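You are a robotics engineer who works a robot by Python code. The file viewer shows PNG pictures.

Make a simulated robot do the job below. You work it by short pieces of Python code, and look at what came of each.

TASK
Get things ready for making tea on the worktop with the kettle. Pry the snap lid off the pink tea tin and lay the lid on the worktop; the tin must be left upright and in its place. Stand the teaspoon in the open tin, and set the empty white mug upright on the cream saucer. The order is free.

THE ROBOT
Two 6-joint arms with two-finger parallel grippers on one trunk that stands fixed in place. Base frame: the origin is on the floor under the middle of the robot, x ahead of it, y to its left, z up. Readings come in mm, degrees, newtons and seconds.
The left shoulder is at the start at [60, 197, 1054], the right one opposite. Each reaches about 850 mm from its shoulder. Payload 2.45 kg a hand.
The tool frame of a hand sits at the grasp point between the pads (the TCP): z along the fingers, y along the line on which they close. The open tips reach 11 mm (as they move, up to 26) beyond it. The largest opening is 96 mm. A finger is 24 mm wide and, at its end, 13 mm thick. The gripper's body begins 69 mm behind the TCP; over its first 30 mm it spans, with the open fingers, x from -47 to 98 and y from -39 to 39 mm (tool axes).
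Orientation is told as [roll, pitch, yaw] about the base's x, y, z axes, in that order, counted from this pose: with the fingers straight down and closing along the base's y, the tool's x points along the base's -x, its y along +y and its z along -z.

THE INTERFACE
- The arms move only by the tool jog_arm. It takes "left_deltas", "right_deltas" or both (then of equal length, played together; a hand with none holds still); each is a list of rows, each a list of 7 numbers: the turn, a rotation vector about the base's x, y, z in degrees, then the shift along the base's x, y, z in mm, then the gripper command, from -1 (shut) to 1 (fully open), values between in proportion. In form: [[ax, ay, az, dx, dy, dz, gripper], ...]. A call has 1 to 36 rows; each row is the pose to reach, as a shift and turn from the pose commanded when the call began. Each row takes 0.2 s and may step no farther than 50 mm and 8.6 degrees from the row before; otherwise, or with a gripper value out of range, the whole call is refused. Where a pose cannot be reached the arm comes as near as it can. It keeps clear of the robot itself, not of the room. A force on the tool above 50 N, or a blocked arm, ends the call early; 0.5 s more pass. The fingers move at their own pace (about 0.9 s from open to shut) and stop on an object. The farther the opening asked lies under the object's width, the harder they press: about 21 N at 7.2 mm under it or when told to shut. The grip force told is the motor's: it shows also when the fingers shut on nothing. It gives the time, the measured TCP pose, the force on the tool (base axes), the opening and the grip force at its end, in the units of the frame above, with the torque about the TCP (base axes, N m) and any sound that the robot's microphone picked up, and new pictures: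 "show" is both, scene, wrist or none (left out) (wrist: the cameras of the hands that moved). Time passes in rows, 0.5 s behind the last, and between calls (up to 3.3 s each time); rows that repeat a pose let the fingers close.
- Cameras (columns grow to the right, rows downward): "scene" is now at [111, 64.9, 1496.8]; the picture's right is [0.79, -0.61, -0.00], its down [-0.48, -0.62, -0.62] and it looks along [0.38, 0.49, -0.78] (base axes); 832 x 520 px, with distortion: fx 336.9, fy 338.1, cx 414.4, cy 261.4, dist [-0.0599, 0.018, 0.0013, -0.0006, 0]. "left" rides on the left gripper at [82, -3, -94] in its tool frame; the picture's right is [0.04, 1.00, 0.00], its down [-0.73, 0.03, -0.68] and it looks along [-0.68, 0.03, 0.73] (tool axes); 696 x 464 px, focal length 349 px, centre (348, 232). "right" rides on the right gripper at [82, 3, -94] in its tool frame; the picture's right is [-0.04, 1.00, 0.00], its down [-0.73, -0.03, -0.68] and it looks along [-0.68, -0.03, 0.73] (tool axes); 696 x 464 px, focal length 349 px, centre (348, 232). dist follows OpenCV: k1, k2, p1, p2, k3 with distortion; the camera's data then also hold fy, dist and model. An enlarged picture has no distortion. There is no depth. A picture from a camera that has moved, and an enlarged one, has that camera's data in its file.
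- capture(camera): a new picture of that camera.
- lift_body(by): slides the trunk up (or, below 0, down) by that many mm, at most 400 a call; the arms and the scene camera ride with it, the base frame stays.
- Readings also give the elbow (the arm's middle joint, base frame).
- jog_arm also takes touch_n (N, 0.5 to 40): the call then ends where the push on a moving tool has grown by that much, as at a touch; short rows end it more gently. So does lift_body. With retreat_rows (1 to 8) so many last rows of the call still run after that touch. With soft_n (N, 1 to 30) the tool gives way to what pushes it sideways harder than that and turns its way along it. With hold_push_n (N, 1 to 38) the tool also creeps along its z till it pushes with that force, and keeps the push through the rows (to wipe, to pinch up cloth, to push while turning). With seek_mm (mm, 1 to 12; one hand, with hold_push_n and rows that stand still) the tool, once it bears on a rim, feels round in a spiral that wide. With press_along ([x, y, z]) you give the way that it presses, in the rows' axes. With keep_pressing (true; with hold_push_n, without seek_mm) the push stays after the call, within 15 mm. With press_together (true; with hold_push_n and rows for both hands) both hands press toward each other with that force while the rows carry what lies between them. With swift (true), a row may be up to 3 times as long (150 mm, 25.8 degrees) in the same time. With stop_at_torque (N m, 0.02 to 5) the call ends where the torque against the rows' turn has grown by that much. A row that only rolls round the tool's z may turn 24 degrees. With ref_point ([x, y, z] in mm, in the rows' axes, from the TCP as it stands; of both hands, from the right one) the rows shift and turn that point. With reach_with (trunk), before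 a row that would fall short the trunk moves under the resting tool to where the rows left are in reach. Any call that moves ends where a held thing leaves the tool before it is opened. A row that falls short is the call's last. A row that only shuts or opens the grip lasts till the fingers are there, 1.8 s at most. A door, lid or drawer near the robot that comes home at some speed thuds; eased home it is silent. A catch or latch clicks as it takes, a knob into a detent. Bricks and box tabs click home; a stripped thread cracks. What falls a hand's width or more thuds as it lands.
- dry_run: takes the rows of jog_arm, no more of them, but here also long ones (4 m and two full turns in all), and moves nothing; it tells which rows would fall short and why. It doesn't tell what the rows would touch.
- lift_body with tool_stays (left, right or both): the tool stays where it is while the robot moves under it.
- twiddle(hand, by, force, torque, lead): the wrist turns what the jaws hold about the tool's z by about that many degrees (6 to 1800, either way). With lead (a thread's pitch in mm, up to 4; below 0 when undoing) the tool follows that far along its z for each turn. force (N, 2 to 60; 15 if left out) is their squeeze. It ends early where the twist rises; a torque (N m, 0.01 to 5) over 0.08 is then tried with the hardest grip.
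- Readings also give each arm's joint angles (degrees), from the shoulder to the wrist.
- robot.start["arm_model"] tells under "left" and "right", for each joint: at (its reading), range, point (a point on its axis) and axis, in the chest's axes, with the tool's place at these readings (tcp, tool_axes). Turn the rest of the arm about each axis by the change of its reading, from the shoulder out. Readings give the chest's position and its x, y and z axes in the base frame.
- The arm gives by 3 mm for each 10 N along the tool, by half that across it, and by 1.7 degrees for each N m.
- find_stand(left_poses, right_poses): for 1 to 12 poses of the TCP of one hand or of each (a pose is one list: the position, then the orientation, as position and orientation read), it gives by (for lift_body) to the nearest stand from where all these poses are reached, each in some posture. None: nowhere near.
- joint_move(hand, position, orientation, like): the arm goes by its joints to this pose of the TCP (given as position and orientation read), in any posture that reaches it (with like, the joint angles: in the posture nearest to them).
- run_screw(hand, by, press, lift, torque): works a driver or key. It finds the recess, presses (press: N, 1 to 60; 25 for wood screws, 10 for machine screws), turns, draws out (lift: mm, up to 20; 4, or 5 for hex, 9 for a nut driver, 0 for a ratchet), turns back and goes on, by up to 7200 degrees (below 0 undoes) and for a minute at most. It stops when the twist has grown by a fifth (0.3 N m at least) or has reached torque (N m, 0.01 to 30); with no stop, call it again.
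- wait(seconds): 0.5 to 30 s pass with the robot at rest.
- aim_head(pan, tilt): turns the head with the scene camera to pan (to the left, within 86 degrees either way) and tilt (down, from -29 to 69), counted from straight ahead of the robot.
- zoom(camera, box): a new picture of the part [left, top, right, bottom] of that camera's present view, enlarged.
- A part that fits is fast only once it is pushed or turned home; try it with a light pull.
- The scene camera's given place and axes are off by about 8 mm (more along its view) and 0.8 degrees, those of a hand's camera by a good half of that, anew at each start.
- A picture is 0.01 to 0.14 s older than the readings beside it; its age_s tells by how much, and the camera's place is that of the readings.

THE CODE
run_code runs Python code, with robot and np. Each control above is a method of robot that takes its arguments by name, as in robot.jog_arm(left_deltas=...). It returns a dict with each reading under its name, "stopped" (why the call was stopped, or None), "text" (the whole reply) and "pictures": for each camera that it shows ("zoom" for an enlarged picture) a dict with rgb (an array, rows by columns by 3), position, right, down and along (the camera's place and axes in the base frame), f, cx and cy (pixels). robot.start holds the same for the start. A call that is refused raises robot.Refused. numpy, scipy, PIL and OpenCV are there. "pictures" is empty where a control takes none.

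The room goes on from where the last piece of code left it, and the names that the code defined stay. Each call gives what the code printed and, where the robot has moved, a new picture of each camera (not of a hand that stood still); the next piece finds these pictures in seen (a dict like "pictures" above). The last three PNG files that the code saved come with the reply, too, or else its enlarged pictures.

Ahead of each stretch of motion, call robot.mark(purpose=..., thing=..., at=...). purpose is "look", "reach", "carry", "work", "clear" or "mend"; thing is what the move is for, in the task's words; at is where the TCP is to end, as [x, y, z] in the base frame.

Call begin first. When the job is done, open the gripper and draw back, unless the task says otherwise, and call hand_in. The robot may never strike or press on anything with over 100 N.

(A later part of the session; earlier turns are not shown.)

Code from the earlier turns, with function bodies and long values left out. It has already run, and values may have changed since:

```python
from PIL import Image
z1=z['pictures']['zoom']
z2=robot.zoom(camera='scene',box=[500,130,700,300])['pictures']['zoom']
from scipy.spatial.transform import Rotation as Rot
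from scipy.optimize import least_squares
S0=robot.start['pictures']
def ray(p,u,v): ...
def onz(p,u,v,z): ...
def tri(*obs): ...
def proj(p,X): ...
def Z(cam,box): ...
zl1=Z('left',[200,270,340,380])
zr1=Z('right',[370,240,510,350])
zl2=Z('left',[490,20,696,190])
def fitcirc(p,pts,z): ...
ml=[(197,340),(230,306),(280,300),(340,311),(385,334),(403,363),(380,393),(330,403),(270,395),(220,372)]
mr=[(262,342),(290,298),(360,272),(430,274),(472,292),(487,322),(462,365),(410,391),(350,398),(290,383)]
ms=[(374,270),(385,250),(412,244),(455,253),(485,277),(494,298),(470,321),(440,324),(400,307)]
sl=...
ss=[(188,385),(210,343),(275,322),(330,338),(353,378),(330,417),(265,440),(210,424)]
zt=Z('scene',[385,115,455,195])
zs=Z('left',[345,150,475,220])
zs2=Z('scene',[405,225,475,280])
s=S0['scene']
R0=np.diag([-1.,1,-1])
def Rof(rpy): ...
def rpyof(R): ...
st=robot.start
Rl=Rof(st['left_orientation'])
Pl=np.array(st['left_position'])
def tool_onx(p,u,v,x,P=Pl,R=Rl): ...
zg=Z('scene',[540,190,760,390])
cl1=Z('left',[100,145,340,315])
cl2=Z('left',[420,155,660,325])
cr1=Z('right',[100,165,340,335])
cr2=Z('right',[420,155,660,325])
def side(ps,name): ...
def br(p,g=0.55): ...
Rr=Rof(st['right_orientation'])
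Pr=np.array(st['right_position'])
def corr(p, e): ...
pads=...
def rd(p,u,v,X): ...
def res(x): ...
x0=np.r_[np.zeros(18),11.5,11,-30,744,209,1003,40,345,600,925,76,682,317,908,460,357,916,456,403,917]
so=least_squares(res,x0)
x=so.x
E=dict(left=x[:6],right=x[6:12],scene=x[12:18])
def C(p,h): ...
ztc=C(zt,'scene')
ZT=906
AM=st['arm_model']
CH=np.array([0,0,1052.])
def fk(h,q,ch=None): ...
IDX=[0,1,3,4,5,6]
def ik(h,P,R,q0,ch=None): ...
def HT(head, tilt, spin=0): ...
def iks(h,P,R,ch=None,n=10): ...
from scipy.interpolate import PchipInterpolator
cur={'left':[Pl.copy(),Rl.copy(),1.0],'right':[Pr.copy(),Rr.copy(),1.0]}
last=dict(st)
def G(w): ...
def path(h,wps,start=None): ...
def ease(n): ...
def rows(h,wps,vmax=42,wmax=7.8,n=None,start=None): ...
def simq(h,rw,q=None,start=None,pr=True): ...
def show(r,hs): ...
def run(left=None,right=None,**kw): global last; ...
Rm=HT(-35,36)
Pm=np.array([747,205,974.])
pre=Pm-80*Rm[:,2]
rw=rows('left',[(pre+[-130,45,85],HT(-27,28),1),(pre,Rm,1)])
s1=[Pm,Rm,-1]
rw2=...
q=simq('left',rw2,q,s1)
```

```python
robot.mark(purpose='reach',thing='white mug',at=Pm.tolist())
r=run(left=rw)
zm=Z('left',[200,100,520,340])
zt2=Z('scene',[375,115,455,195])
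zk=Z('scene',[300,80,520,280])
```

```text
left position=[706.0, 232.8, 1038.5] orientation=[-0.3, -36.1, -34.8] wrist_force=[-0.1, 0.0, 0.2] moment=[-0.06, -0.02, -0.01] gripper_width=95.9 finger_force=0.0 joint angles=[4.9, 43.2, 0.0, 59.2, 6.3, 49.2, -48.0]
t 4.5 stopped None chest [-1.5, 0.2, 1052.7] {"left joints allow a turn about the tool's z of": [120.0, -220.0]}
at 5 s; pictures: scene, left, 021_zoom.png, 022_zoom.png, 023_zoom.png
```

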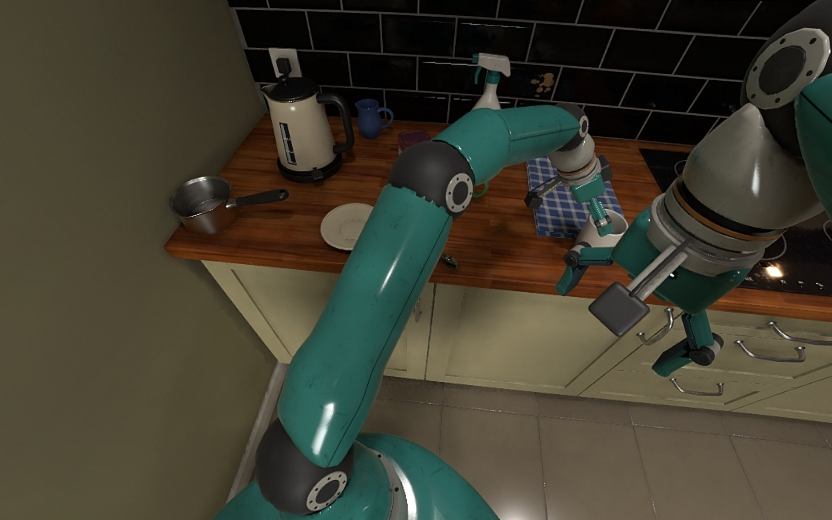

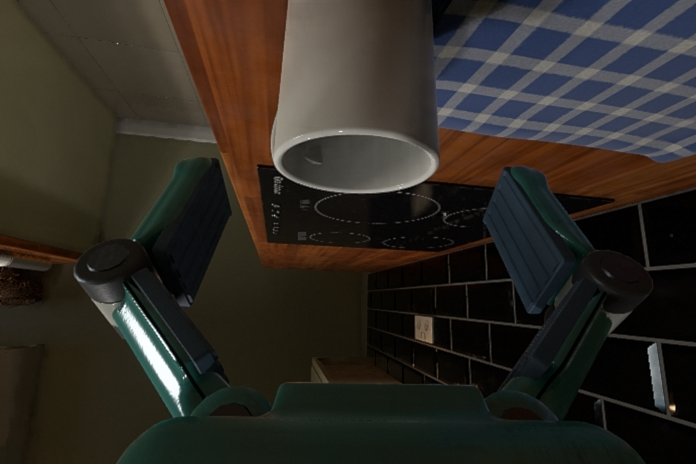

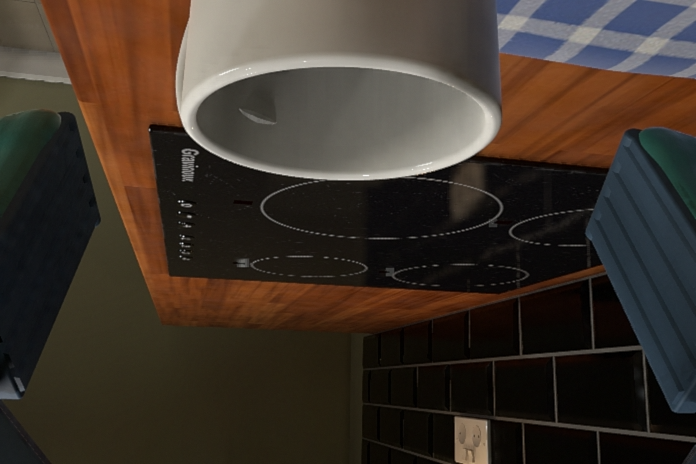

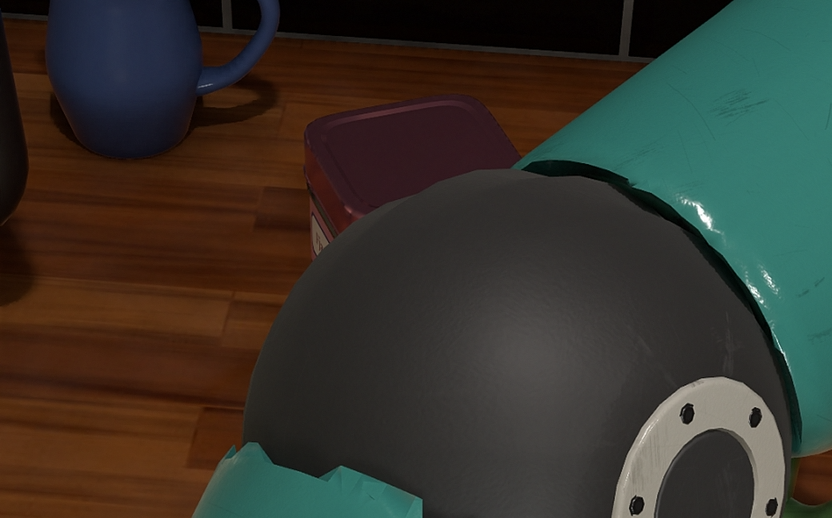

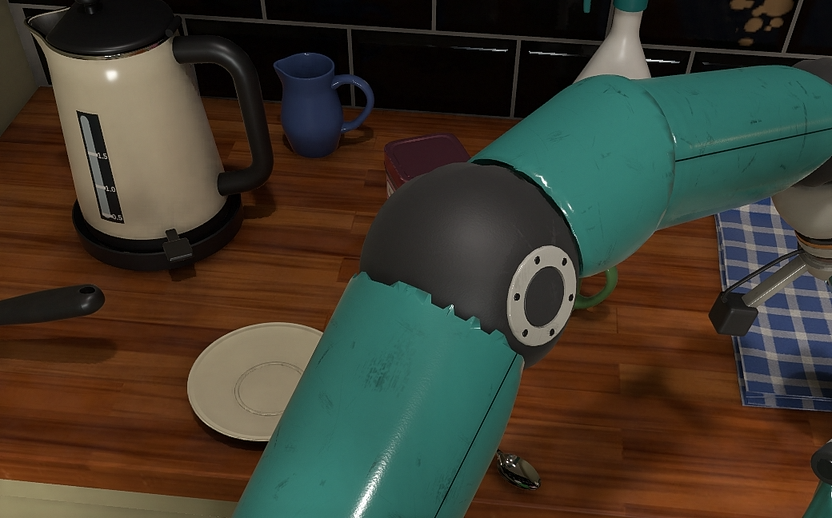

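```python
mm=[(181,110),(200,82),(250,62),(330,53),(410,61),(470,84),(501,120),(480,151),(430,172),(350,181),(270,172),(210,149)]
for z in (997,1000,1003,1006): print(z,fitcirc(C(zm,'left'),mm,z))
def circres(q,uv,c):
    th=np.linspace(0,2*np.pi,1440);X=np.c_[c[0]+c[3]*np.cos(th),c[1]+c[3]*np.sin(th),np.full(len(th),c[2])]
    U=proj(q,X).astype(np.float64);out=[]
    for u in uv:
        i=np.argmin(np.linalg.norm(U[:-1]-u,axis=1));t=U[i+1]-U[i];t/=np.linalg.norm(t);w=np.array(u)-U[i]
        out.append((t[0]*w[1]-t[1]*w[0])*np.linalg.norm(X[i]-q['position'])/q['f'])
    return np.array(out)
def res2(x): return np.r_[res(x),circres(corr(zm,x[:6]),mm,x[21:25])/.7]
so=least_squares(res2,x);x=so.x
E=dict(left=x[:6],right=x[6:12],scene=x[12:18])
print(E,x[18:21],'mug',x[21:25],'saucer',x[25:29],x[29:].reshape(3,3),so.cost)
print(cur['left'][0])
```

```text
997 (array([761.6, 196.3]), np.float64(44.0), 0.73)
1000 (array([755.3, 200.4]), np.float64(42.2), 0.7)
1003 (array([748.9, 204.4]), np.float64(40.3), 0.67)
1006 (array([742.6, 208.4]), np.float64(38.5), 0.64)
{'left': array([-3.02,  3.51,  7.99, -0.12, -0.36,  0.08]), 'right': array([-4.11,  0.5 ,  1.2 ,  0.09, -0.06,  0.  ]), 'scene': array([-1.79,  0.44, 15.77, -0.02,  1.05, -0.24])} [ 11.71  10.37 -31.58] mug [ 747.63  204.79 1003.65   40.01] saucer [353.62 587.54 927.14  74.26] [[687.67 309.98 908.28]
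 [467.66 351.4  916.23]
 [465.48 397.73 916.9 ]] 33.61832315582973
[ 708.48  231.97 1038.72]
at 5 s; pictures: none, as the robot has not moved
```

```python
cur['left'][0]=np.array(last['left_position'])
Pm=np.array([747.3,205,976.])
rw=rows('left',[(Pm,Rm,1)],vmax=22)
rw+=[rw[-1][:6]+[-1]]
r=run(left=rw)
```

```text
left position=[747.4, 204.3, 979.8] orientation=[-0.3, -36.0, -34.9] wrist_force=[0.0, 0.1, 0.0] moment=[0.08, 0.12, 0.02] gripper_width=78.3 finger_force=20.9 joint angles=[4.0, 55.6, 0.0, 47.9, 5.8, 48.2, -46.9]
t 7.3 stopped None chest [-1.6, 0.1, 1052.7] {"left joints allow a turn about the tool's z of": [120.0, -220.0]}
at 7 s; pictures: scene, left
```

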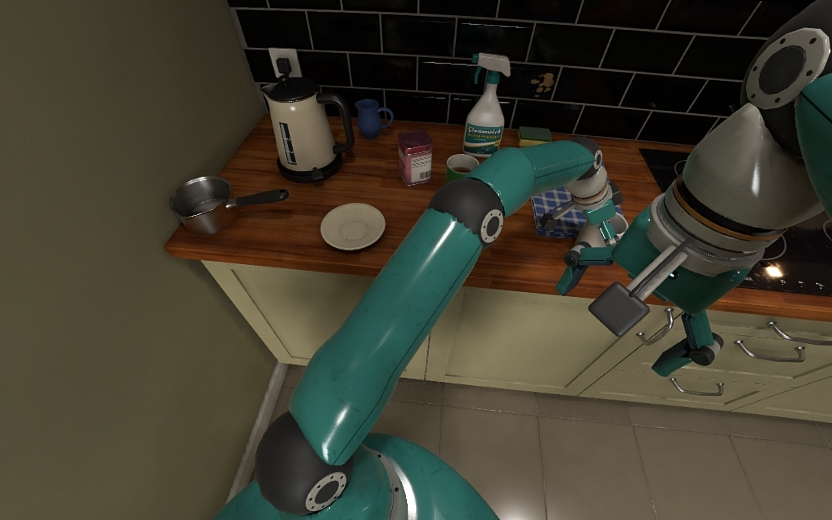

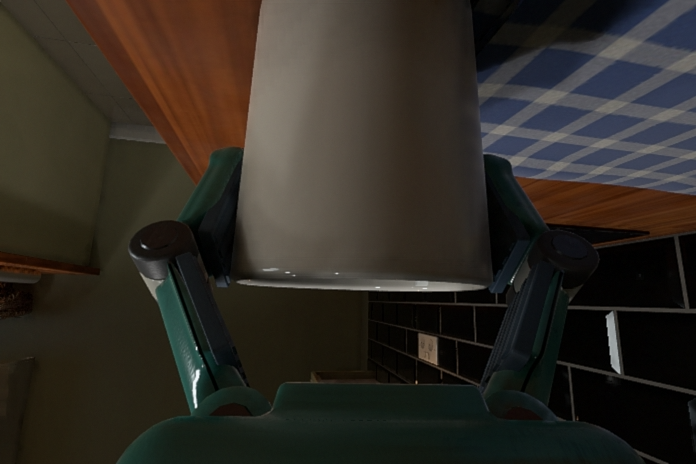

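```python
zt3=Z('scene',[385,120,445,195])
zsa=Z('scene',[310,190,400,260])
Image.fromarray(br(zt3,.6)['rgb']).crop((250,40,600,500)).resize((1050,1380),Image.LANCZOS).save('a.png')
Image.fromarray(zsa['rgb']).save('b.png')
print(last['text'])
```

```text
t: 7.3
left_position: [747.4, 204.3, 979.8]
left_orientation: [-0.3, -36.0, -34.9]
left_wrist_force: [0.0, 0.1, 0.0]
left_moment: [0.08, 0.12, 0.02]
left_gripper_width: 78.3
left_finger_force: 20.9
left_joint angles: [4.0, 55.6, 0.0, 47.9, 5.8, 48.2, -46.9]
left_elbow: [355.8, 271.4, 1198.4]
right_position: [363.6, 73.7, 1210.3]
right_orientation: [-0.1, 0.0, 0.0]
right_wrist_force: [-0.1, -0.1, -1.2]
right_moment: [0.02, -0.01, -0.02]
right_gripper_width: 95.8
right_finger_force: 0.0
right_joint angles: [-51.7, 31.0, 0.0, 67.1, -12.4, 97.8, 51.7]
right_elbow: [184.5, -138.6, 1360.7]
left joints allow a turn about the tool's z of: [120.0, -220.0]
trunk travel left (down, up): [-529.0, 61.0]
chest position: [-1.6, 0.1, 1052.7]
chest axes: [[1.0, 0.0002, -0.0004], [-0.0002, 1.0, 0.0001], [0.0004, -0.0001, 1.0]]
head pan, tilt: [52.0, 51.4]
at 7 s; pictures: a.png, b.png
```

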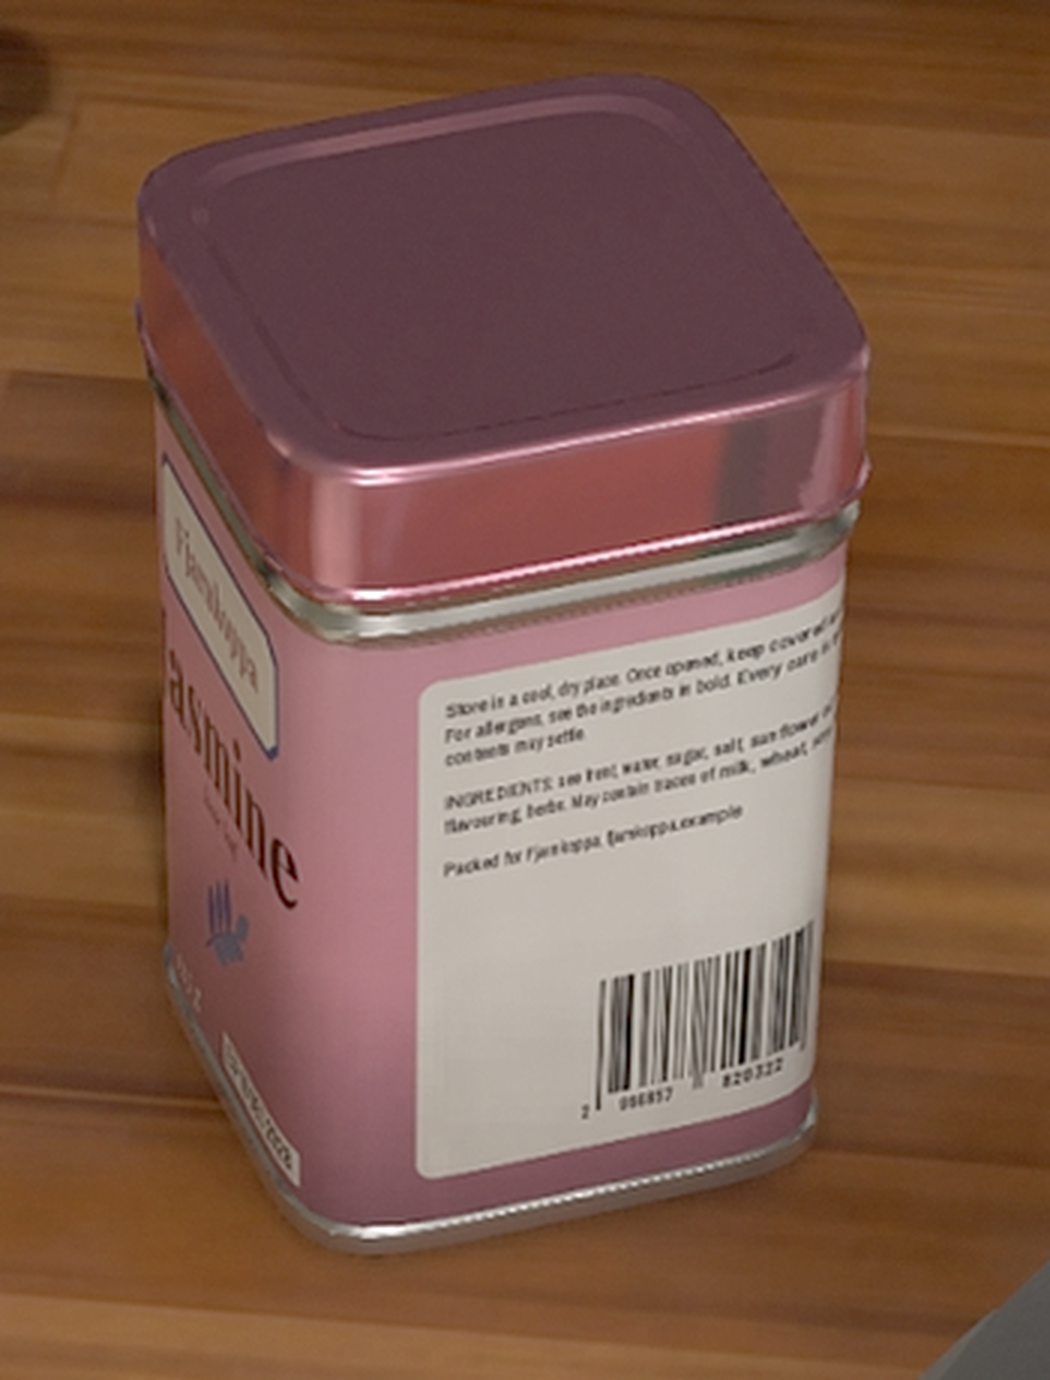

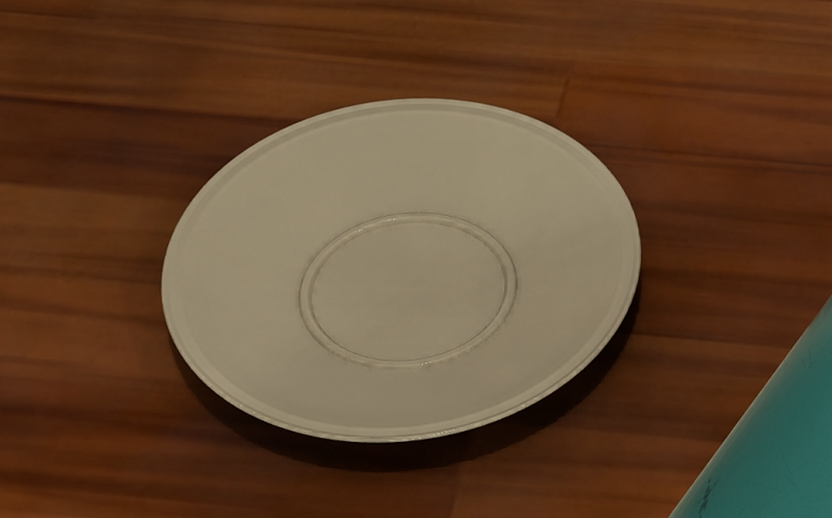

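```python
ZT=908
def cv_(l): return [(250+(u+.5)/3-.5,40+(v+.5)/3-.5) for u,v in l]
top=cv_([(140,200),(180,152),(400,106),(600,73),(660,77),(710,108),(790,225),(860,335),(850,380),(600,432),(400,472),(330,472),(270,425),(200,315)])
lb=cv_([(138,320),(220,490),(290,590),(350,612),(600,565),(800,523),(868,480)])
bs=cv_([(163,970),(220,1095),(290,1220),(370,1257),(600,1207),(760,1172),(818,1130)])
def sdsq(P,c,yaw,a,b,r):
    d=np.atleast_2d(P)[:,:2]-c;cs,sn=np.cos(np.radians(yaw)),np.sin(np.radians(yaw))
    q=np.abs(np.c_[d@[cs,sn],d@[-sn,cs]])-[a-r,b-r]
    return np.linalg.norm(np.maximum(q,0),axis=1)+np.minimum(q.max(1),0)-r
qt=C(zt3,'scene')
def rt(y):
    c=y[:2];yaw,a,b,r,H,Hl,db=y[2:]
    f=lambda l,z:np.array([onz(qt,u,v,z) for u,v in l])
    return np.r_[sdsq(f(top,ZT+H),c,yaw,a,b,r),sdsq(f(lb,ZT+Hl),c,yaw,a+.7,b+.7,r+.7),sdsq(f(bs,ZT+.5),c,yaw,a-db,b-db,r-db)]
so=least_squares(rt,[595,662,71,37,37,10,115,97,1]);print('tin',so.x,so.fun.std());TIN=so.x.copy()
ring=[(299,298),(330,243),(415,212),(485,232),(518,280),(490,337),(405,367),(330,350)]
rim2=[(162,280),(220,170),(330,111),(420,98),(560,132),(641,255),(570,377),(385,442),(240,408)]
ringl=[(280,265),(315,195),(410,149),(455,161),(468,197),(420,275),(335,317),(295,302)]
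for z in (912,915,918): print(z,fitcirc(C(zsa,'scene'),ring,z),fitcirc(C(zl2,'left'),ringl,z))
print(fitcirc(C(zsa,'scene'),rim2,927),fitcirc(C(zl2,'left'),sl,927))
cur['left'][0]=np.array(last['left_position'])
P0=cur['left'][0].copy()
Rs=HT(25,36)
robot.mark(purpose='carry',thing='white mug',at=[353.5,587.5,987])
rw=rows('left',[(P0+[-8,6,45],Rm,-1),([520,385,1050],HT(-5,36),-1),([362,577,1030],Rs,-1),([353.5,587.5,1008],Rs,-1)],vmax=38)
print(len(rw))
r=run(left=rw)
```

```text
tin [593.91 661.7   71.46  37.09  37.08  10.29 115.81  98.22   0.62] 0.43033551652141666
912 (array([354.4, 588.6]), np.float64(34.3), 0.35) (array([354.2, 588.8]), np.float64(34.1), 0.96)
915 (array([353.2, 585.9]), np.float64(34.1), 0.34) (array([353. , 586.8]), np.float64(33.8), 0.95)
918 (array([351.9, 583.2]), np.float64(34.0), 0.34) (array([351.8, 584.7]), np.float64(33.5), 0.95)
(array([353.3, 587.1]), np.float64(74.7), 0.41) (array([353.8, 587.5]), np.float64(74.3), 0.69)
29
left position=[691.4, 248.1, 1036.3] orientation=[-0.2, -36.3, -29.2] wrist_force=[0.5, 0.0, -1.3] moment=[0.01, -0.03, 0.01] gripper_width=23.2 finger_force=2.7 joint angles=[5.9, 38.2, 0.0, 68.8, 4.3, 42.1, -43.2]
t 9.7 stopped stopped in row 10 (left hand): the held thing left the tool; the commanded pose is now the measured one chest [-0.3, 0.4, 1051.9] {"left joints allow a turn about the tool's z of": [130.0, -210.0], 'stopped in row 10 (left hand)': 'the held thing left the tool; the commanded pose is now the measured one'}
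at 10 s; pictures: scene, left
```

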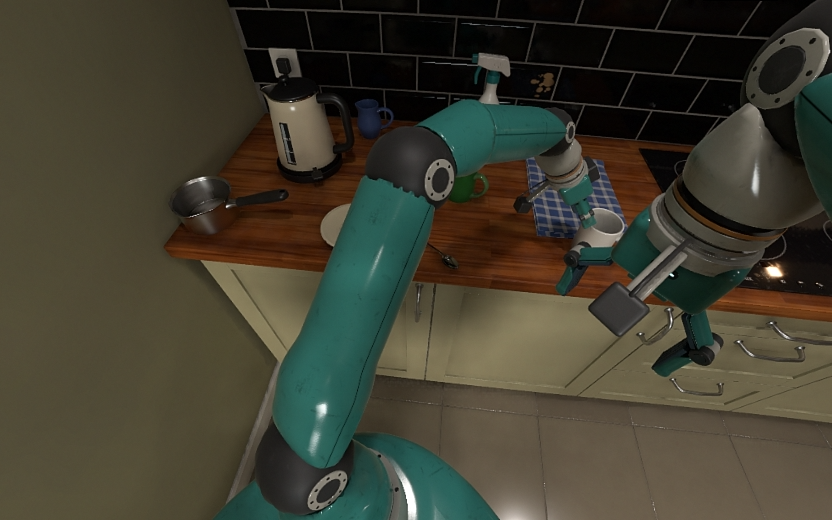

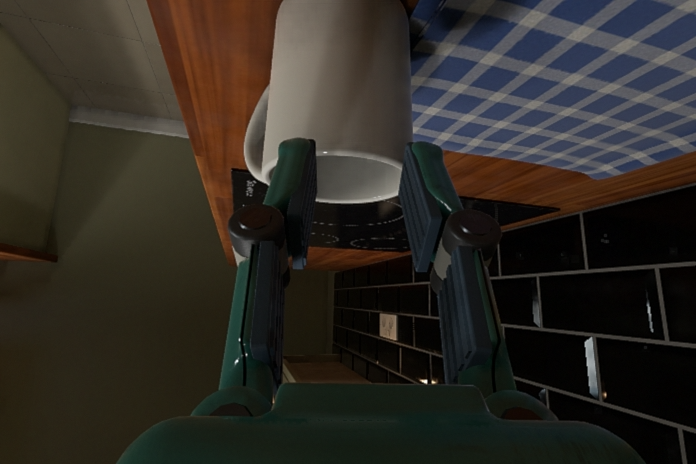

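```python
print(np.array(rw)[:11]);print(last['text'])
zm2=Z('left',[200,0,500,220])
zm3=Z('right',[370,240,510,350])
zm4=Z('scene',[555,185,655,265])
```

```text
[[   0.     -0.      0.     -0.01    0.01    1.54   -1.  ]
 [   0.     -0.      0.     -0.15    0.11    6.27   -1.  ]
 [   0.     -0.      0.     -0.73    0.54   14.36   -1.  ]
 [   0.     -0.      0.     -2.13    1.59   25.42   -1.  ]
 [   0.     -0.      0.     -4.7     3.52   37.44   -1.  ]
 [   0.     -0.      0.01   -8.48    6.36   45.48   -1.  ]
 [   0.     -0.      0.62  -16.92   12.56   50.15   -1.  ]
 [   0.     -0.      2.38  -32.94   24.26   54.75   -1.  ]
 [   0.     -0.      5.07  -54.64   40.23   58.74   -1.  ]
 [   0.     -0.      8.48  -80.49   59.53   62.12   -1.  ]
 [   0.     -0.     12.4  -109.01   81.23   64.9    -1.  ]]
t: 9.7
left_position: [691.4, 248.1, 1036.3]
left_orientation: [-0.2, -36.3, -29.2]
left_wrist_force: [0.5, 0.0, -1.3]
left_moment: [0.01, -0.03, 0.01]
left_gripper_width: 23.2
left_finger_force: 2.7
left_joint angles: [5.9, 38.2, 0.0, 68.8, 4.3, 42.1, -43.2]
left_elbow: [295.9, 303.2, 1270.5]
right_position: [364.5, 73.3, 1210.0]
right_orientation: [-0.1, 0.1, 0.0]
right_wrist_force: [0.3, 0.0, -0.6]
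right_moment: [-0.01, 0.01, -0.02]
right_gripper_width: 95.8
right_finger_force: 0.1
right_joint angles: [-51.7, 31.0, 0.0, 67.0, -12.4, 97.8, 51.7]
right_elbow: [184.5, -138.6, 1360.7]
left joints allow a turn about the tool's z of: [130.0, -210.0]
trunk travel left (down, up): [-529.0, 61.0]
chest position: [-0.3, 0.4, 1051.9]
chest axes: [[1.0, 0.0001, -0.0011], [-0.0001, 1.0, 0.0001], [0.0011, -0.0001, 1.0]]
head pan, tilt: [52.0, 51.4]
stopped in row 10 (left hand): the held thing left the tool; the commanded pose is now the measured one
at 10 s; pictures: 031_zoom.png, 032_zoom.png, 033_zoom.png
```

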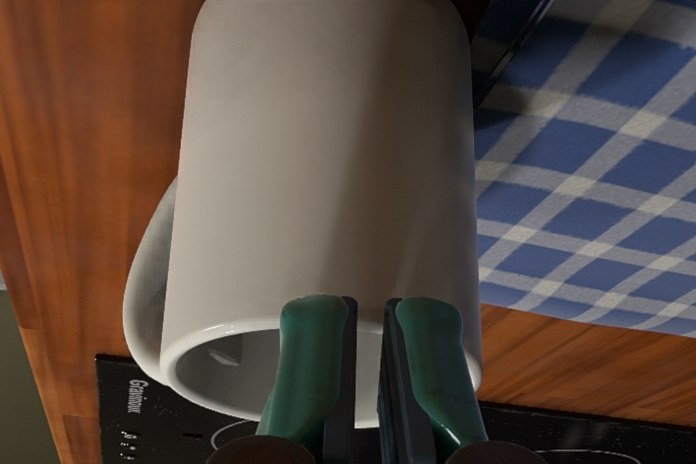

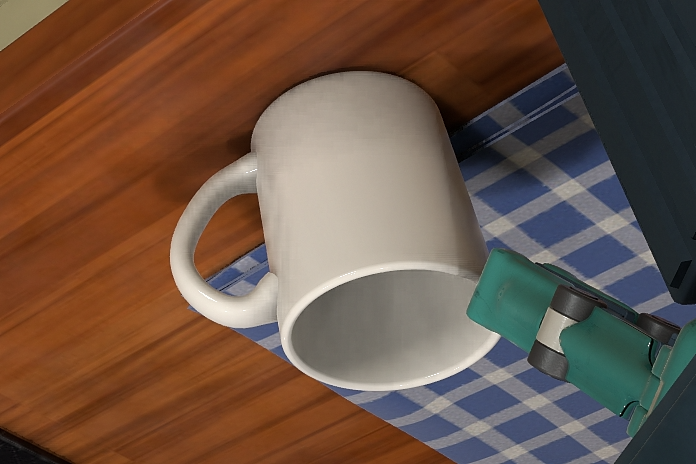

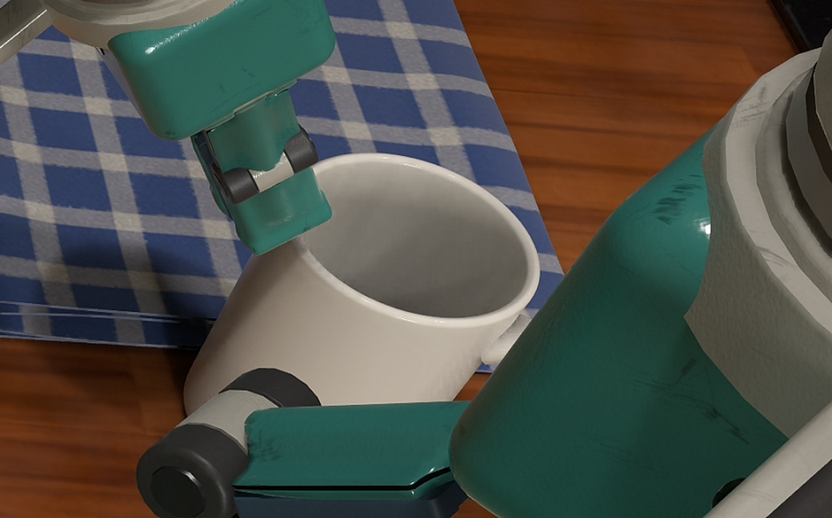

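```python
import os;print(sorted(os.listdir('.')))
m3=[(280,333),(305,290),(370,264),(420,260),(465,270),(490,345),(440,378),(370,390),(310,376)]
m4=[(330,158),(380,153),(450,169),(510,210),(540,268),(515,312),(450,328),(380,313),(320,277)]
m2=[(161,365),(185,335),(240,319),(370,320),(478,384),(368,427),(240,416),(185,395)]
for z in (1001,1003.6,1006): print(z,fitcirc(C(zm3,'right'),m3,z),fitcirc(C(zm4,'scene'),m4,z),fitcirc(C(zm2,'left'),m2,z))
fs=[f for f in sorted(os.listdir('.')) if 'left' in f];print(fs)
im=np.array(Image.open(fs[-2]).convert('RGB'))
Image.fromarray((255*(im/255.)**.5).astype(np.uint8)).crop((110,100,620,420)).resize((1530,960),Image.LANCZOS).save('a.png')
```

```text
['.link', '.mark', '.new', '.shown', 'a.png', 'b.png', 'now.json', 'pics', 'printed.txt']
1001 (array([747.2, 211.6]), np.float64(40.9), 0.83) (array([745.4, 210.8]), np.float64(40.6), 0.54) (array([749.5, 205.9]), np.float64(42.2), 0.88)
1003.6 (array([743.2, 210.4]), np.float64(40.5), 0.82) (array([742. , 210.1]), np.float64(40.4), 0.54) (array([743. , 209.6]), np.float64(40.5), 0.85)
1006 (array([739.5, 209.4]), np.float64(40.2), 0.82) (array([738.9, 209.4]), np.float64(40.2), 0.53) (array([737. , 213.1]), np.float64(39.0), 0.81)
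[]
Traceback (most recent call last):
  File "code16", line 7, in <module>
    im=np.array(Image.open(fs[-2]).convert('RGB'))
                           ~~^^^^
IndexError: list index out of range
at 10 s; pictures: none, as the robot has not moved
```

```python
fs=[f for f in sorted(os.listdir('pics')) if 'left' in f and f.endswith('.png')];print(fs)
im=np.array(Image.open('pics/'+fs[-2]).convert('RGB'))
Image.fromarray((255*(im/255.)**.5).astype(np.uint8)).crop((110,100,620,420)).resize((1530,960),Image.LANCZOS).save('a.png')
```

```text
['000_left.png', '001_left.png', '019_left.png', '024_left.png', '026_left.png', '030_left.png']
at 10 s; pictures: a.png
```

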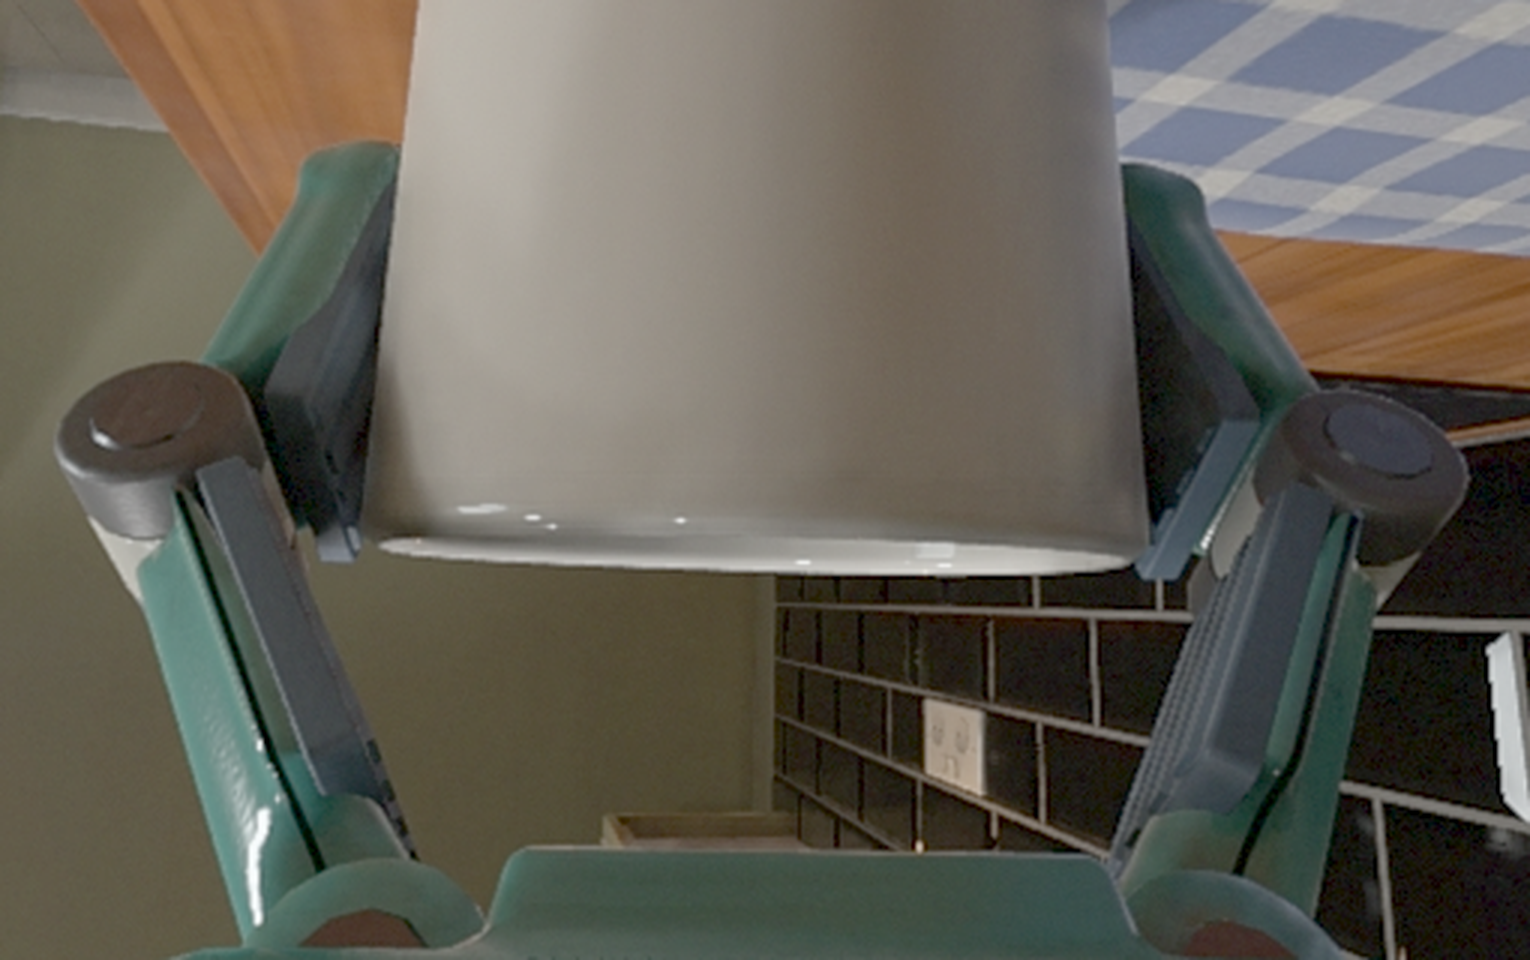

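```python
Rm=HT(-38,36);Pm=np.array([742.0,210.6,964.])
robot.mark(purpose='mend',thing='white mug',at=Pm.tolist())
rw=rows('left',[([718,229,1034],Rm,1),(Pm,Rm,1)],n=14)
for a in rw:a[6]=1
print((np.array(rw)[:,3:6]+cur['left'][0]).round(0))
rw+=[rw[-1][:6]+[-1]]
r=run(left=rw)
```

```text
[[ 692.  247. 1036.]
 [ 695.  245. 1036.]
 [ 700.  242. 1036.]
 [ 706.  238. 1036.]
 [ 712.  233. 1035.]
 [ 717.  229. 1034.]
 [ 722.  226. 1031.]
 [ 727.  223. 1025.]
 [ 731.  219. 1014.]
 [ 735.  216. 1001.]
 [ 738.  214.  986.]
 [ 740.  212.  974.]
 [ 742.  211.  967.]
 [ 742.  211.  964.]]
left position=[740.6, 211.5, 962.2] orientation=[0.2, -35.9, -38.0] wrist_force=[-0.3, -0.1, 0.3] moment=[0.0, 0.02, 0.0] gripper_width=76.9 finger_force=20.9 joint angles=[5.6, 55.5, 0.0, 50.4, 8.3, 47.1, -52.8]
t 14.4 stopped None chest [-0.5, 0.5, 1051.9] {"left joints allow a turn about the tool's z of": [120.0, -220.0]}
at 14 s; pictures: scene, left
```

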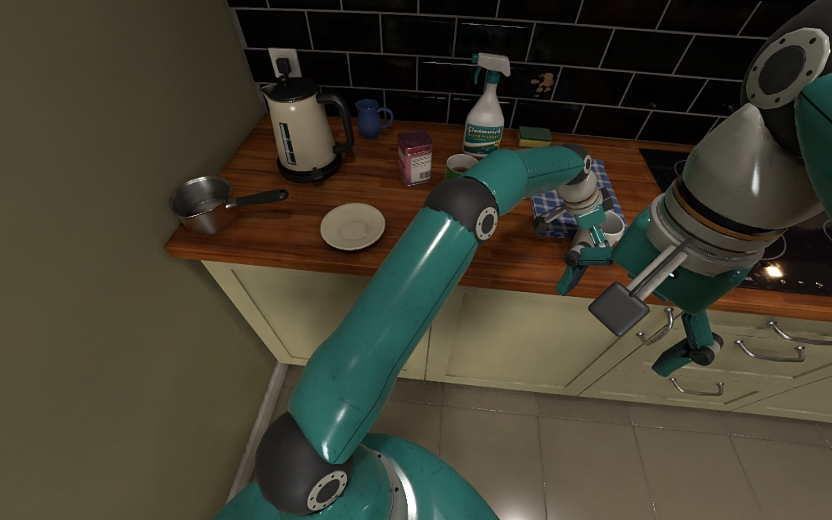

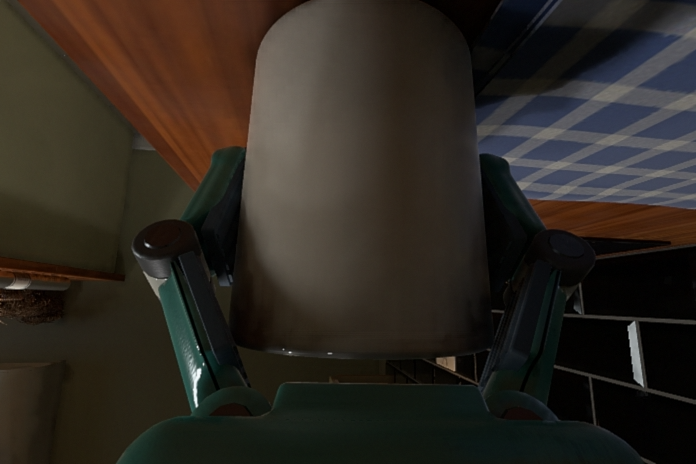

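```python
Pg=np.array(last['left_position']);cur['left'][0]=Pg.copy()
robot.mark(purpose='carry',thing='white mug',at=[353.5,587.5,970])
rw=rows('left',[(Pg+[0,0,32],Rm,-1)],n=6)
r=run(left=rw)
zz=Z('right',[370,240,510,350])
```

```text
left position=[740.1, 211.2, 996.5] orientation=[0.2, -35.9, -38.1] wrist_force=[0.3, 0.2, -2.7] moment=[0.03, 0.0, -0.01] gripper_width=76.9 finger_force=21.4 joint angles=[4.5, 54.0, 0.0, 47.1, 6.9, 51.7, -50.4]
t 15.9 stopped None chest [-0.4, 0.6, 1051.9] {"left joints allow a turn about the tool's z of": [120.0, -220.0]}
at 16 s; pictures: scene, left, 037_zoom.png
```

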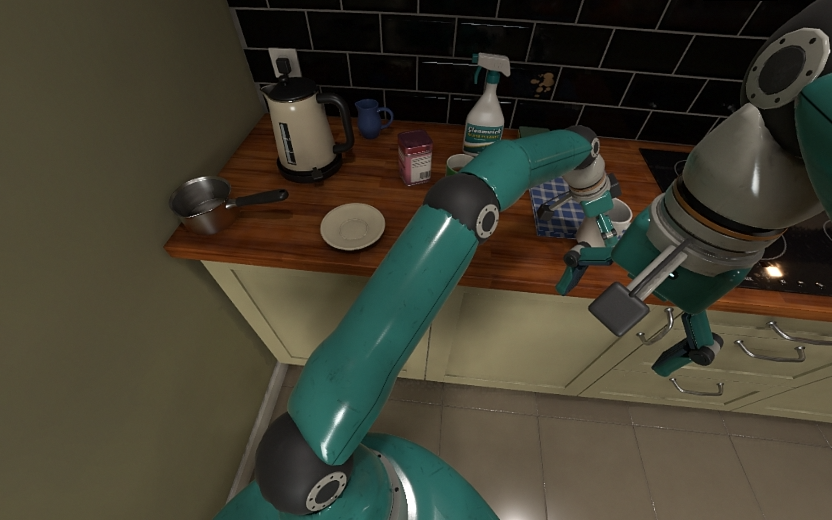

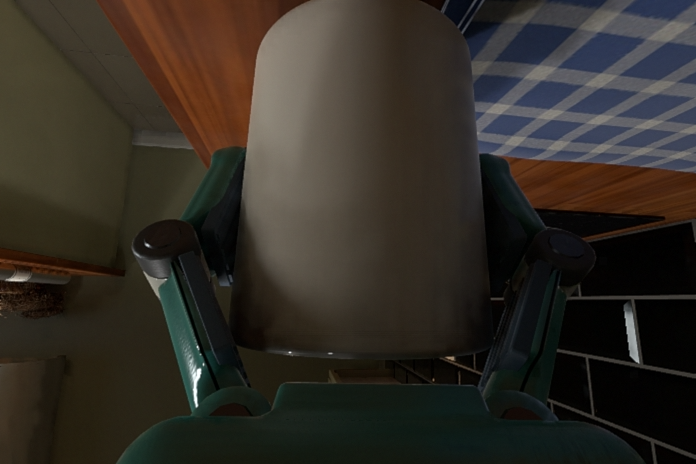

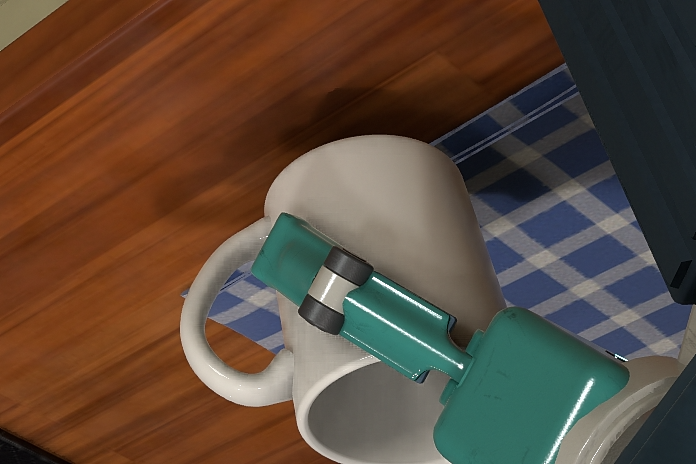

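```python
q=C(seen['left'],'left');P=np.array(last['left_position']);R=Rof(last['left_orientation'])
def cylres(c,pts):
    o=[]
    for u,v in pts:
        a,d=ray(q,u,v);n=np.array([-d[1],d[0]]);n/=np.linalg.norm(n);o.append(abs((c-a[:2])@n)-40)
    return o
so=least_squares(cylres,P[:2],args=([(252,100),(475,100),(241,200),(484,200),(232,300),(492,300)],));print(so.x,so.fun)
off=R.T@np.r_[so.x-P[:2],0];print(off)
cur['left'][0]=P.copy()
Rs=HT(25,36);Ps=np.array([353.5,587.4,984])-Rs@off
rw=rows('left',[([560,385,1008],HT(-8,36),-1),(Ps+[16,-16,22],HT(23,36),-1),(Ps,Rs,-1)],vmax=32)
print(len(rw));simq('left',rw[::3])
r=run(left=rw)
zz=Z('scene',[300,160,420,270])
```

```text
[745.36 208.47] [-0.57 -0.88  0.21  0.12  0.34  0.74]
[-4.72  1.09  3.42]
28
[739. 213. 997.] [  5.  54.   0.  47.   7.  52. -51.] 0.0
[718. 233. 999.] [  6.  47.   0.  59.   7.  45. -49.] 0.0
[ 673.  277. 1003.] [ 10.  37.   0.  77.   6.  35. -46.] 0.0
[ 615.  333. 1007.] [ 15.  26.   0.  92.   4.  27. -42.] 0.0
[ 556.  389. 1008.] [ 22.  17.   0. 103.   4.  22. -39.] 0.0
[ 489.  451. 1008.] [ 32.   9.   0. 111.   8.  18. -41.] 0.0
[ 422.  514. 1007.] [ 43.   4.   0. 116.  17.  17. -50.] 0.0
[ 372.  561. 1006.] [ 53.   2.   0. 116.  27.  18. -59.] 0.0
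[353. 580. 993.] [ 57.   3.   0. 116.  35.  17. -68.] 0.0
[349. 584. 984.] [ 58.   4.   0. 117.  40.  16. -73.] 0.0
left position=[349.8, 583.6, 983.4] orientation=[-0.1, -36.1, 25.2] wrist_force=[-0.1, -0.3, -2.7] moment=[0.0, 0.04, 0.0] gripper_width=76.9 finger_force=21.3 joint angles=[58.1, 3.9, 0.0, 116.7, 40.2, 16.3, -73.5]
t 21.8 stopped None chest [0.6, 0.1, 1053.3] {"left joints allow a turn about the tool's z of": [100.0, -240.0]}
at 22 s; pictures: scene, left, 040_zoom.png
```

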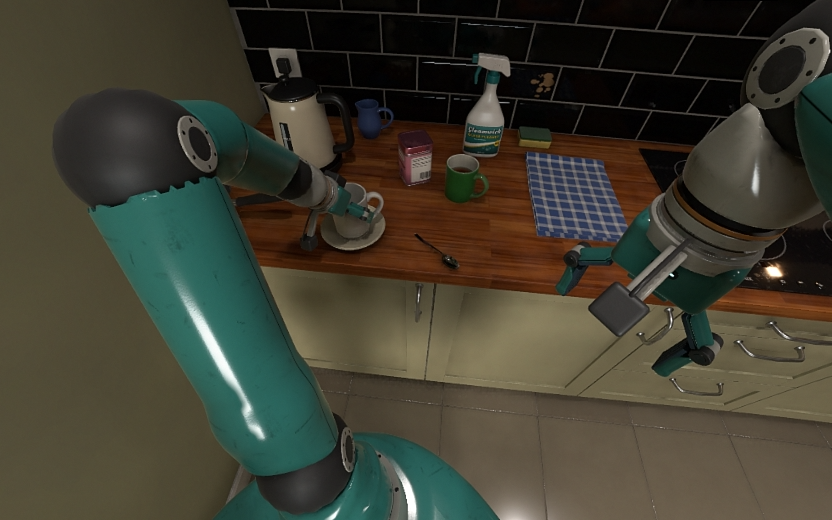

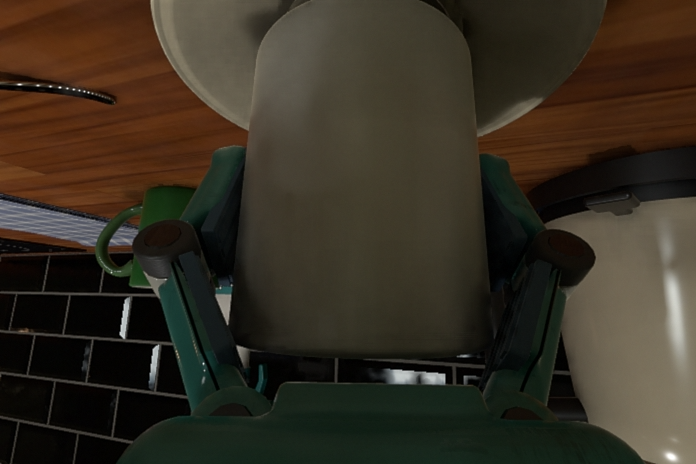

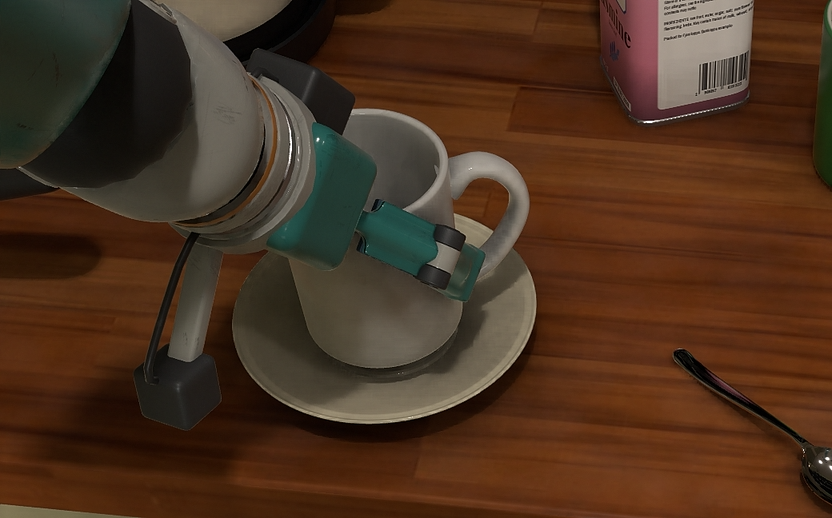

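```python
qz=C(zz,'scene');zsp=zz
def fitr(q,uv,z,r):
    P=np.array([onz(q,u,v,z)[:2] for u,v in uv])
    return least_squares(lambda c:np.linalg.norm(P-c,axis=1)-r,[353,587]).x
print('mug rim',fitr(qz,[(353,110),(385,110),(420,124),(443,148),(449,175),(438,202)],1003.6+21.2,40))
print('saucer',fitcirc(qz,[(232,315),(262,258),(470,217),(520,255),(537,305),(480,395),(370,423),(280,398)],927))
ql=C(seen['left'],'left')
print('saucer L',fitr(ql,[(151,0),(163,50),(200,100),(247,130),(480,136),(540,105),(590,50),(606,5)],927,74.5))
zsl=Z('left',[0,40,150,140])
zs3=Z('scene',[400,220,475,280])
```

```text
mug rim [347.87 576.74]
saucer (array([353.7, 586.5]), np.float64(74.8), 0.67)
saucer L [359.06 593.78]
at 22 s; pictures: 042_zoom.png, 043_zoom.png
```

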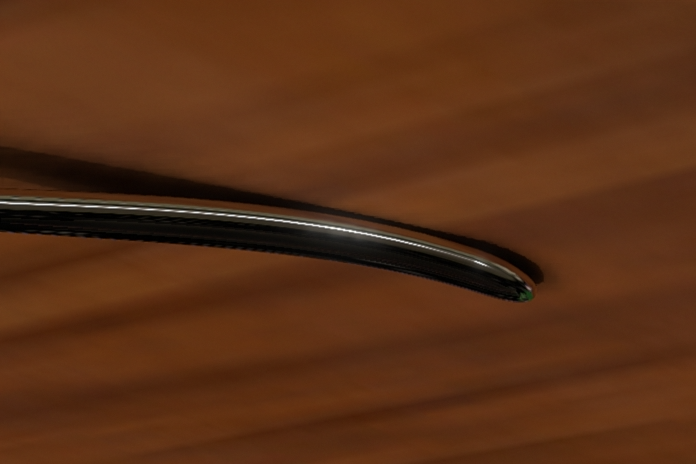

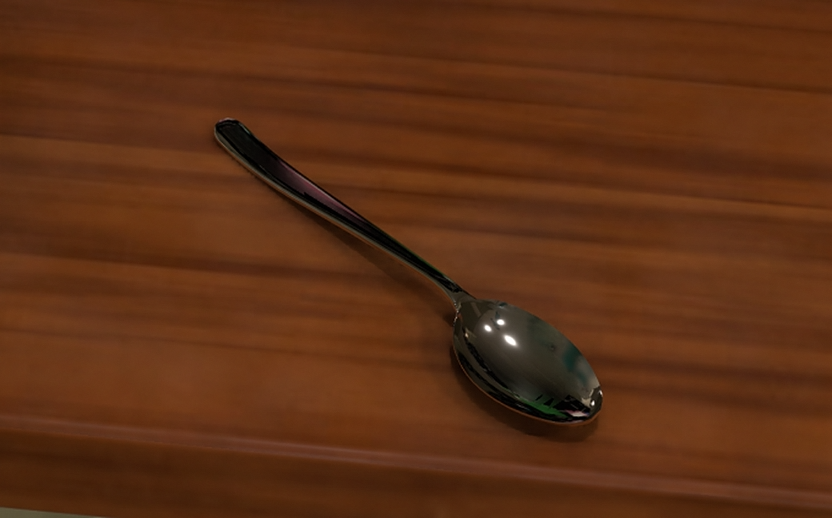

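```python
Lsau=seen['left']
sauL=[(151,0),(163,50),(200,100),(247,130),(480,136),(540,105),(590,50),(606,5)]
rimS=[(353,110),(385,110),(420,124),(443,148),(449,175),(438,202)]
def res3(x):
    eL=x[:6];eS=x[12:18];q=corr(Lsau,eL);c=x[38:40];X=x[40:43]
    o=[]
    for u,v in [(252,100),(475,100),(241,200),(484,200),(232,300),(492,300)]:
        a,d=ray(q,u,v);n=np.array([-d[1],d[0]]);n/=np.linalg.norm(n);o.append((abs((c-a[:2])@n)-x[24])/.7)
    return np.r_[res2(x[:38]),circres(q,sauL,x[25:29])/1,o,circres(corr(zsp,eS),rimS,[c[0],c[1],x[23]+21.2,x[24]])/1,
       rd(corr(zs,eL),630,214,X)/1.2,rd(corr(zsl,eL),534,295,X)/1.2,rd(corr(zs3,eS),220,123,X)/1.2]
so=least_squares(res3,np.r_[x[:38],354,587,455,490,912]);x3=so.x
print(x3[:18].reshape(3,6),x3[18:21],'mug',x3[21:25],'saucer',x3[25:29],x3[29:38].reshape(3,3),'held',x3[38:40],'spoon end',x3[40:],so.cost)
print(so.fun[-29:])
```

```text
[[-3.91  3.56  6.75 -0.25  0.03  0.58]
 [-4.21  0.94  0.7   0.11 -0.01 -0.01]
 [-2.41 -2.42 12.27  0.08  0.9   0.29]] [ 11.76   9.93 -32.28] mug [ 748.12  205.4  1003.67   40.02] saucer [354.54 592.29 930.1   74.76] [[687.05 311.9  910.29]
 [467.14 354.24 918.62]
 [465.24 400.63 919.52]] held [352.1  586.81] spoon end [460.51 494.27 911.25] 59.31063234794029
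[ 0.05 -0.27 -0.09 -0.57  0.06  0.91  0.25 -0.7  -2.08 -1.48 -0.51 -0.29
  0.09  0.38  0.42  0.38 -1.28 -1.68  0.64  3.1   0.14  0.2   0.18 -0.23
 -0.36 -0.36  0.1   0.17  0.18]
at 22 s; pictures: none, as the robot has not moved
```

```python
E=dict(left=x3[:6],right=x3[6:12],scene=x3[12:18])
rw=[[0,0,0,2,3.5,-2,-1],[0,0,0,3.7,6.3,-5,-1],[0,0,0,4,6.8,-8.5,-1]]+[[0,0,0,4,6.8,-11-2*i,-1] for i in range(7)]
r=run(left=rw,touch_n=3.5)
zz=Z('scene',[300,160,420,270])
```

```text
left position=[354.4, 591.6, 968.7] orientation=[0.0, -36.0, 25.2] wrist_force=[-0.2, 0.1, -1.2] moment=[0.0, 0.08, 0.0] gripper_width=76.9 finger_force=20.9 joint angles=[58.4, 6.8, 0.0, 115.5, 44.7, 15.2, -78.4]
t 23.8 stopped stopped in row 8 (left hand): the force on the tool changed by as much as was asked; the commanded pose now lies on the row's line, as far along as the tool got chest [0.6, -0.1, 1053.3] {"left joints allow a turn about the tool's z of": [90.0, -250.0], 'stopped in row 8 (left hand)': "the force on the tool changed by as much as was asked; the commanded pose now lies on the row's line, as far along as the tool got"}
at 24 s; pictures: scene, left, 045_zoom.png
```

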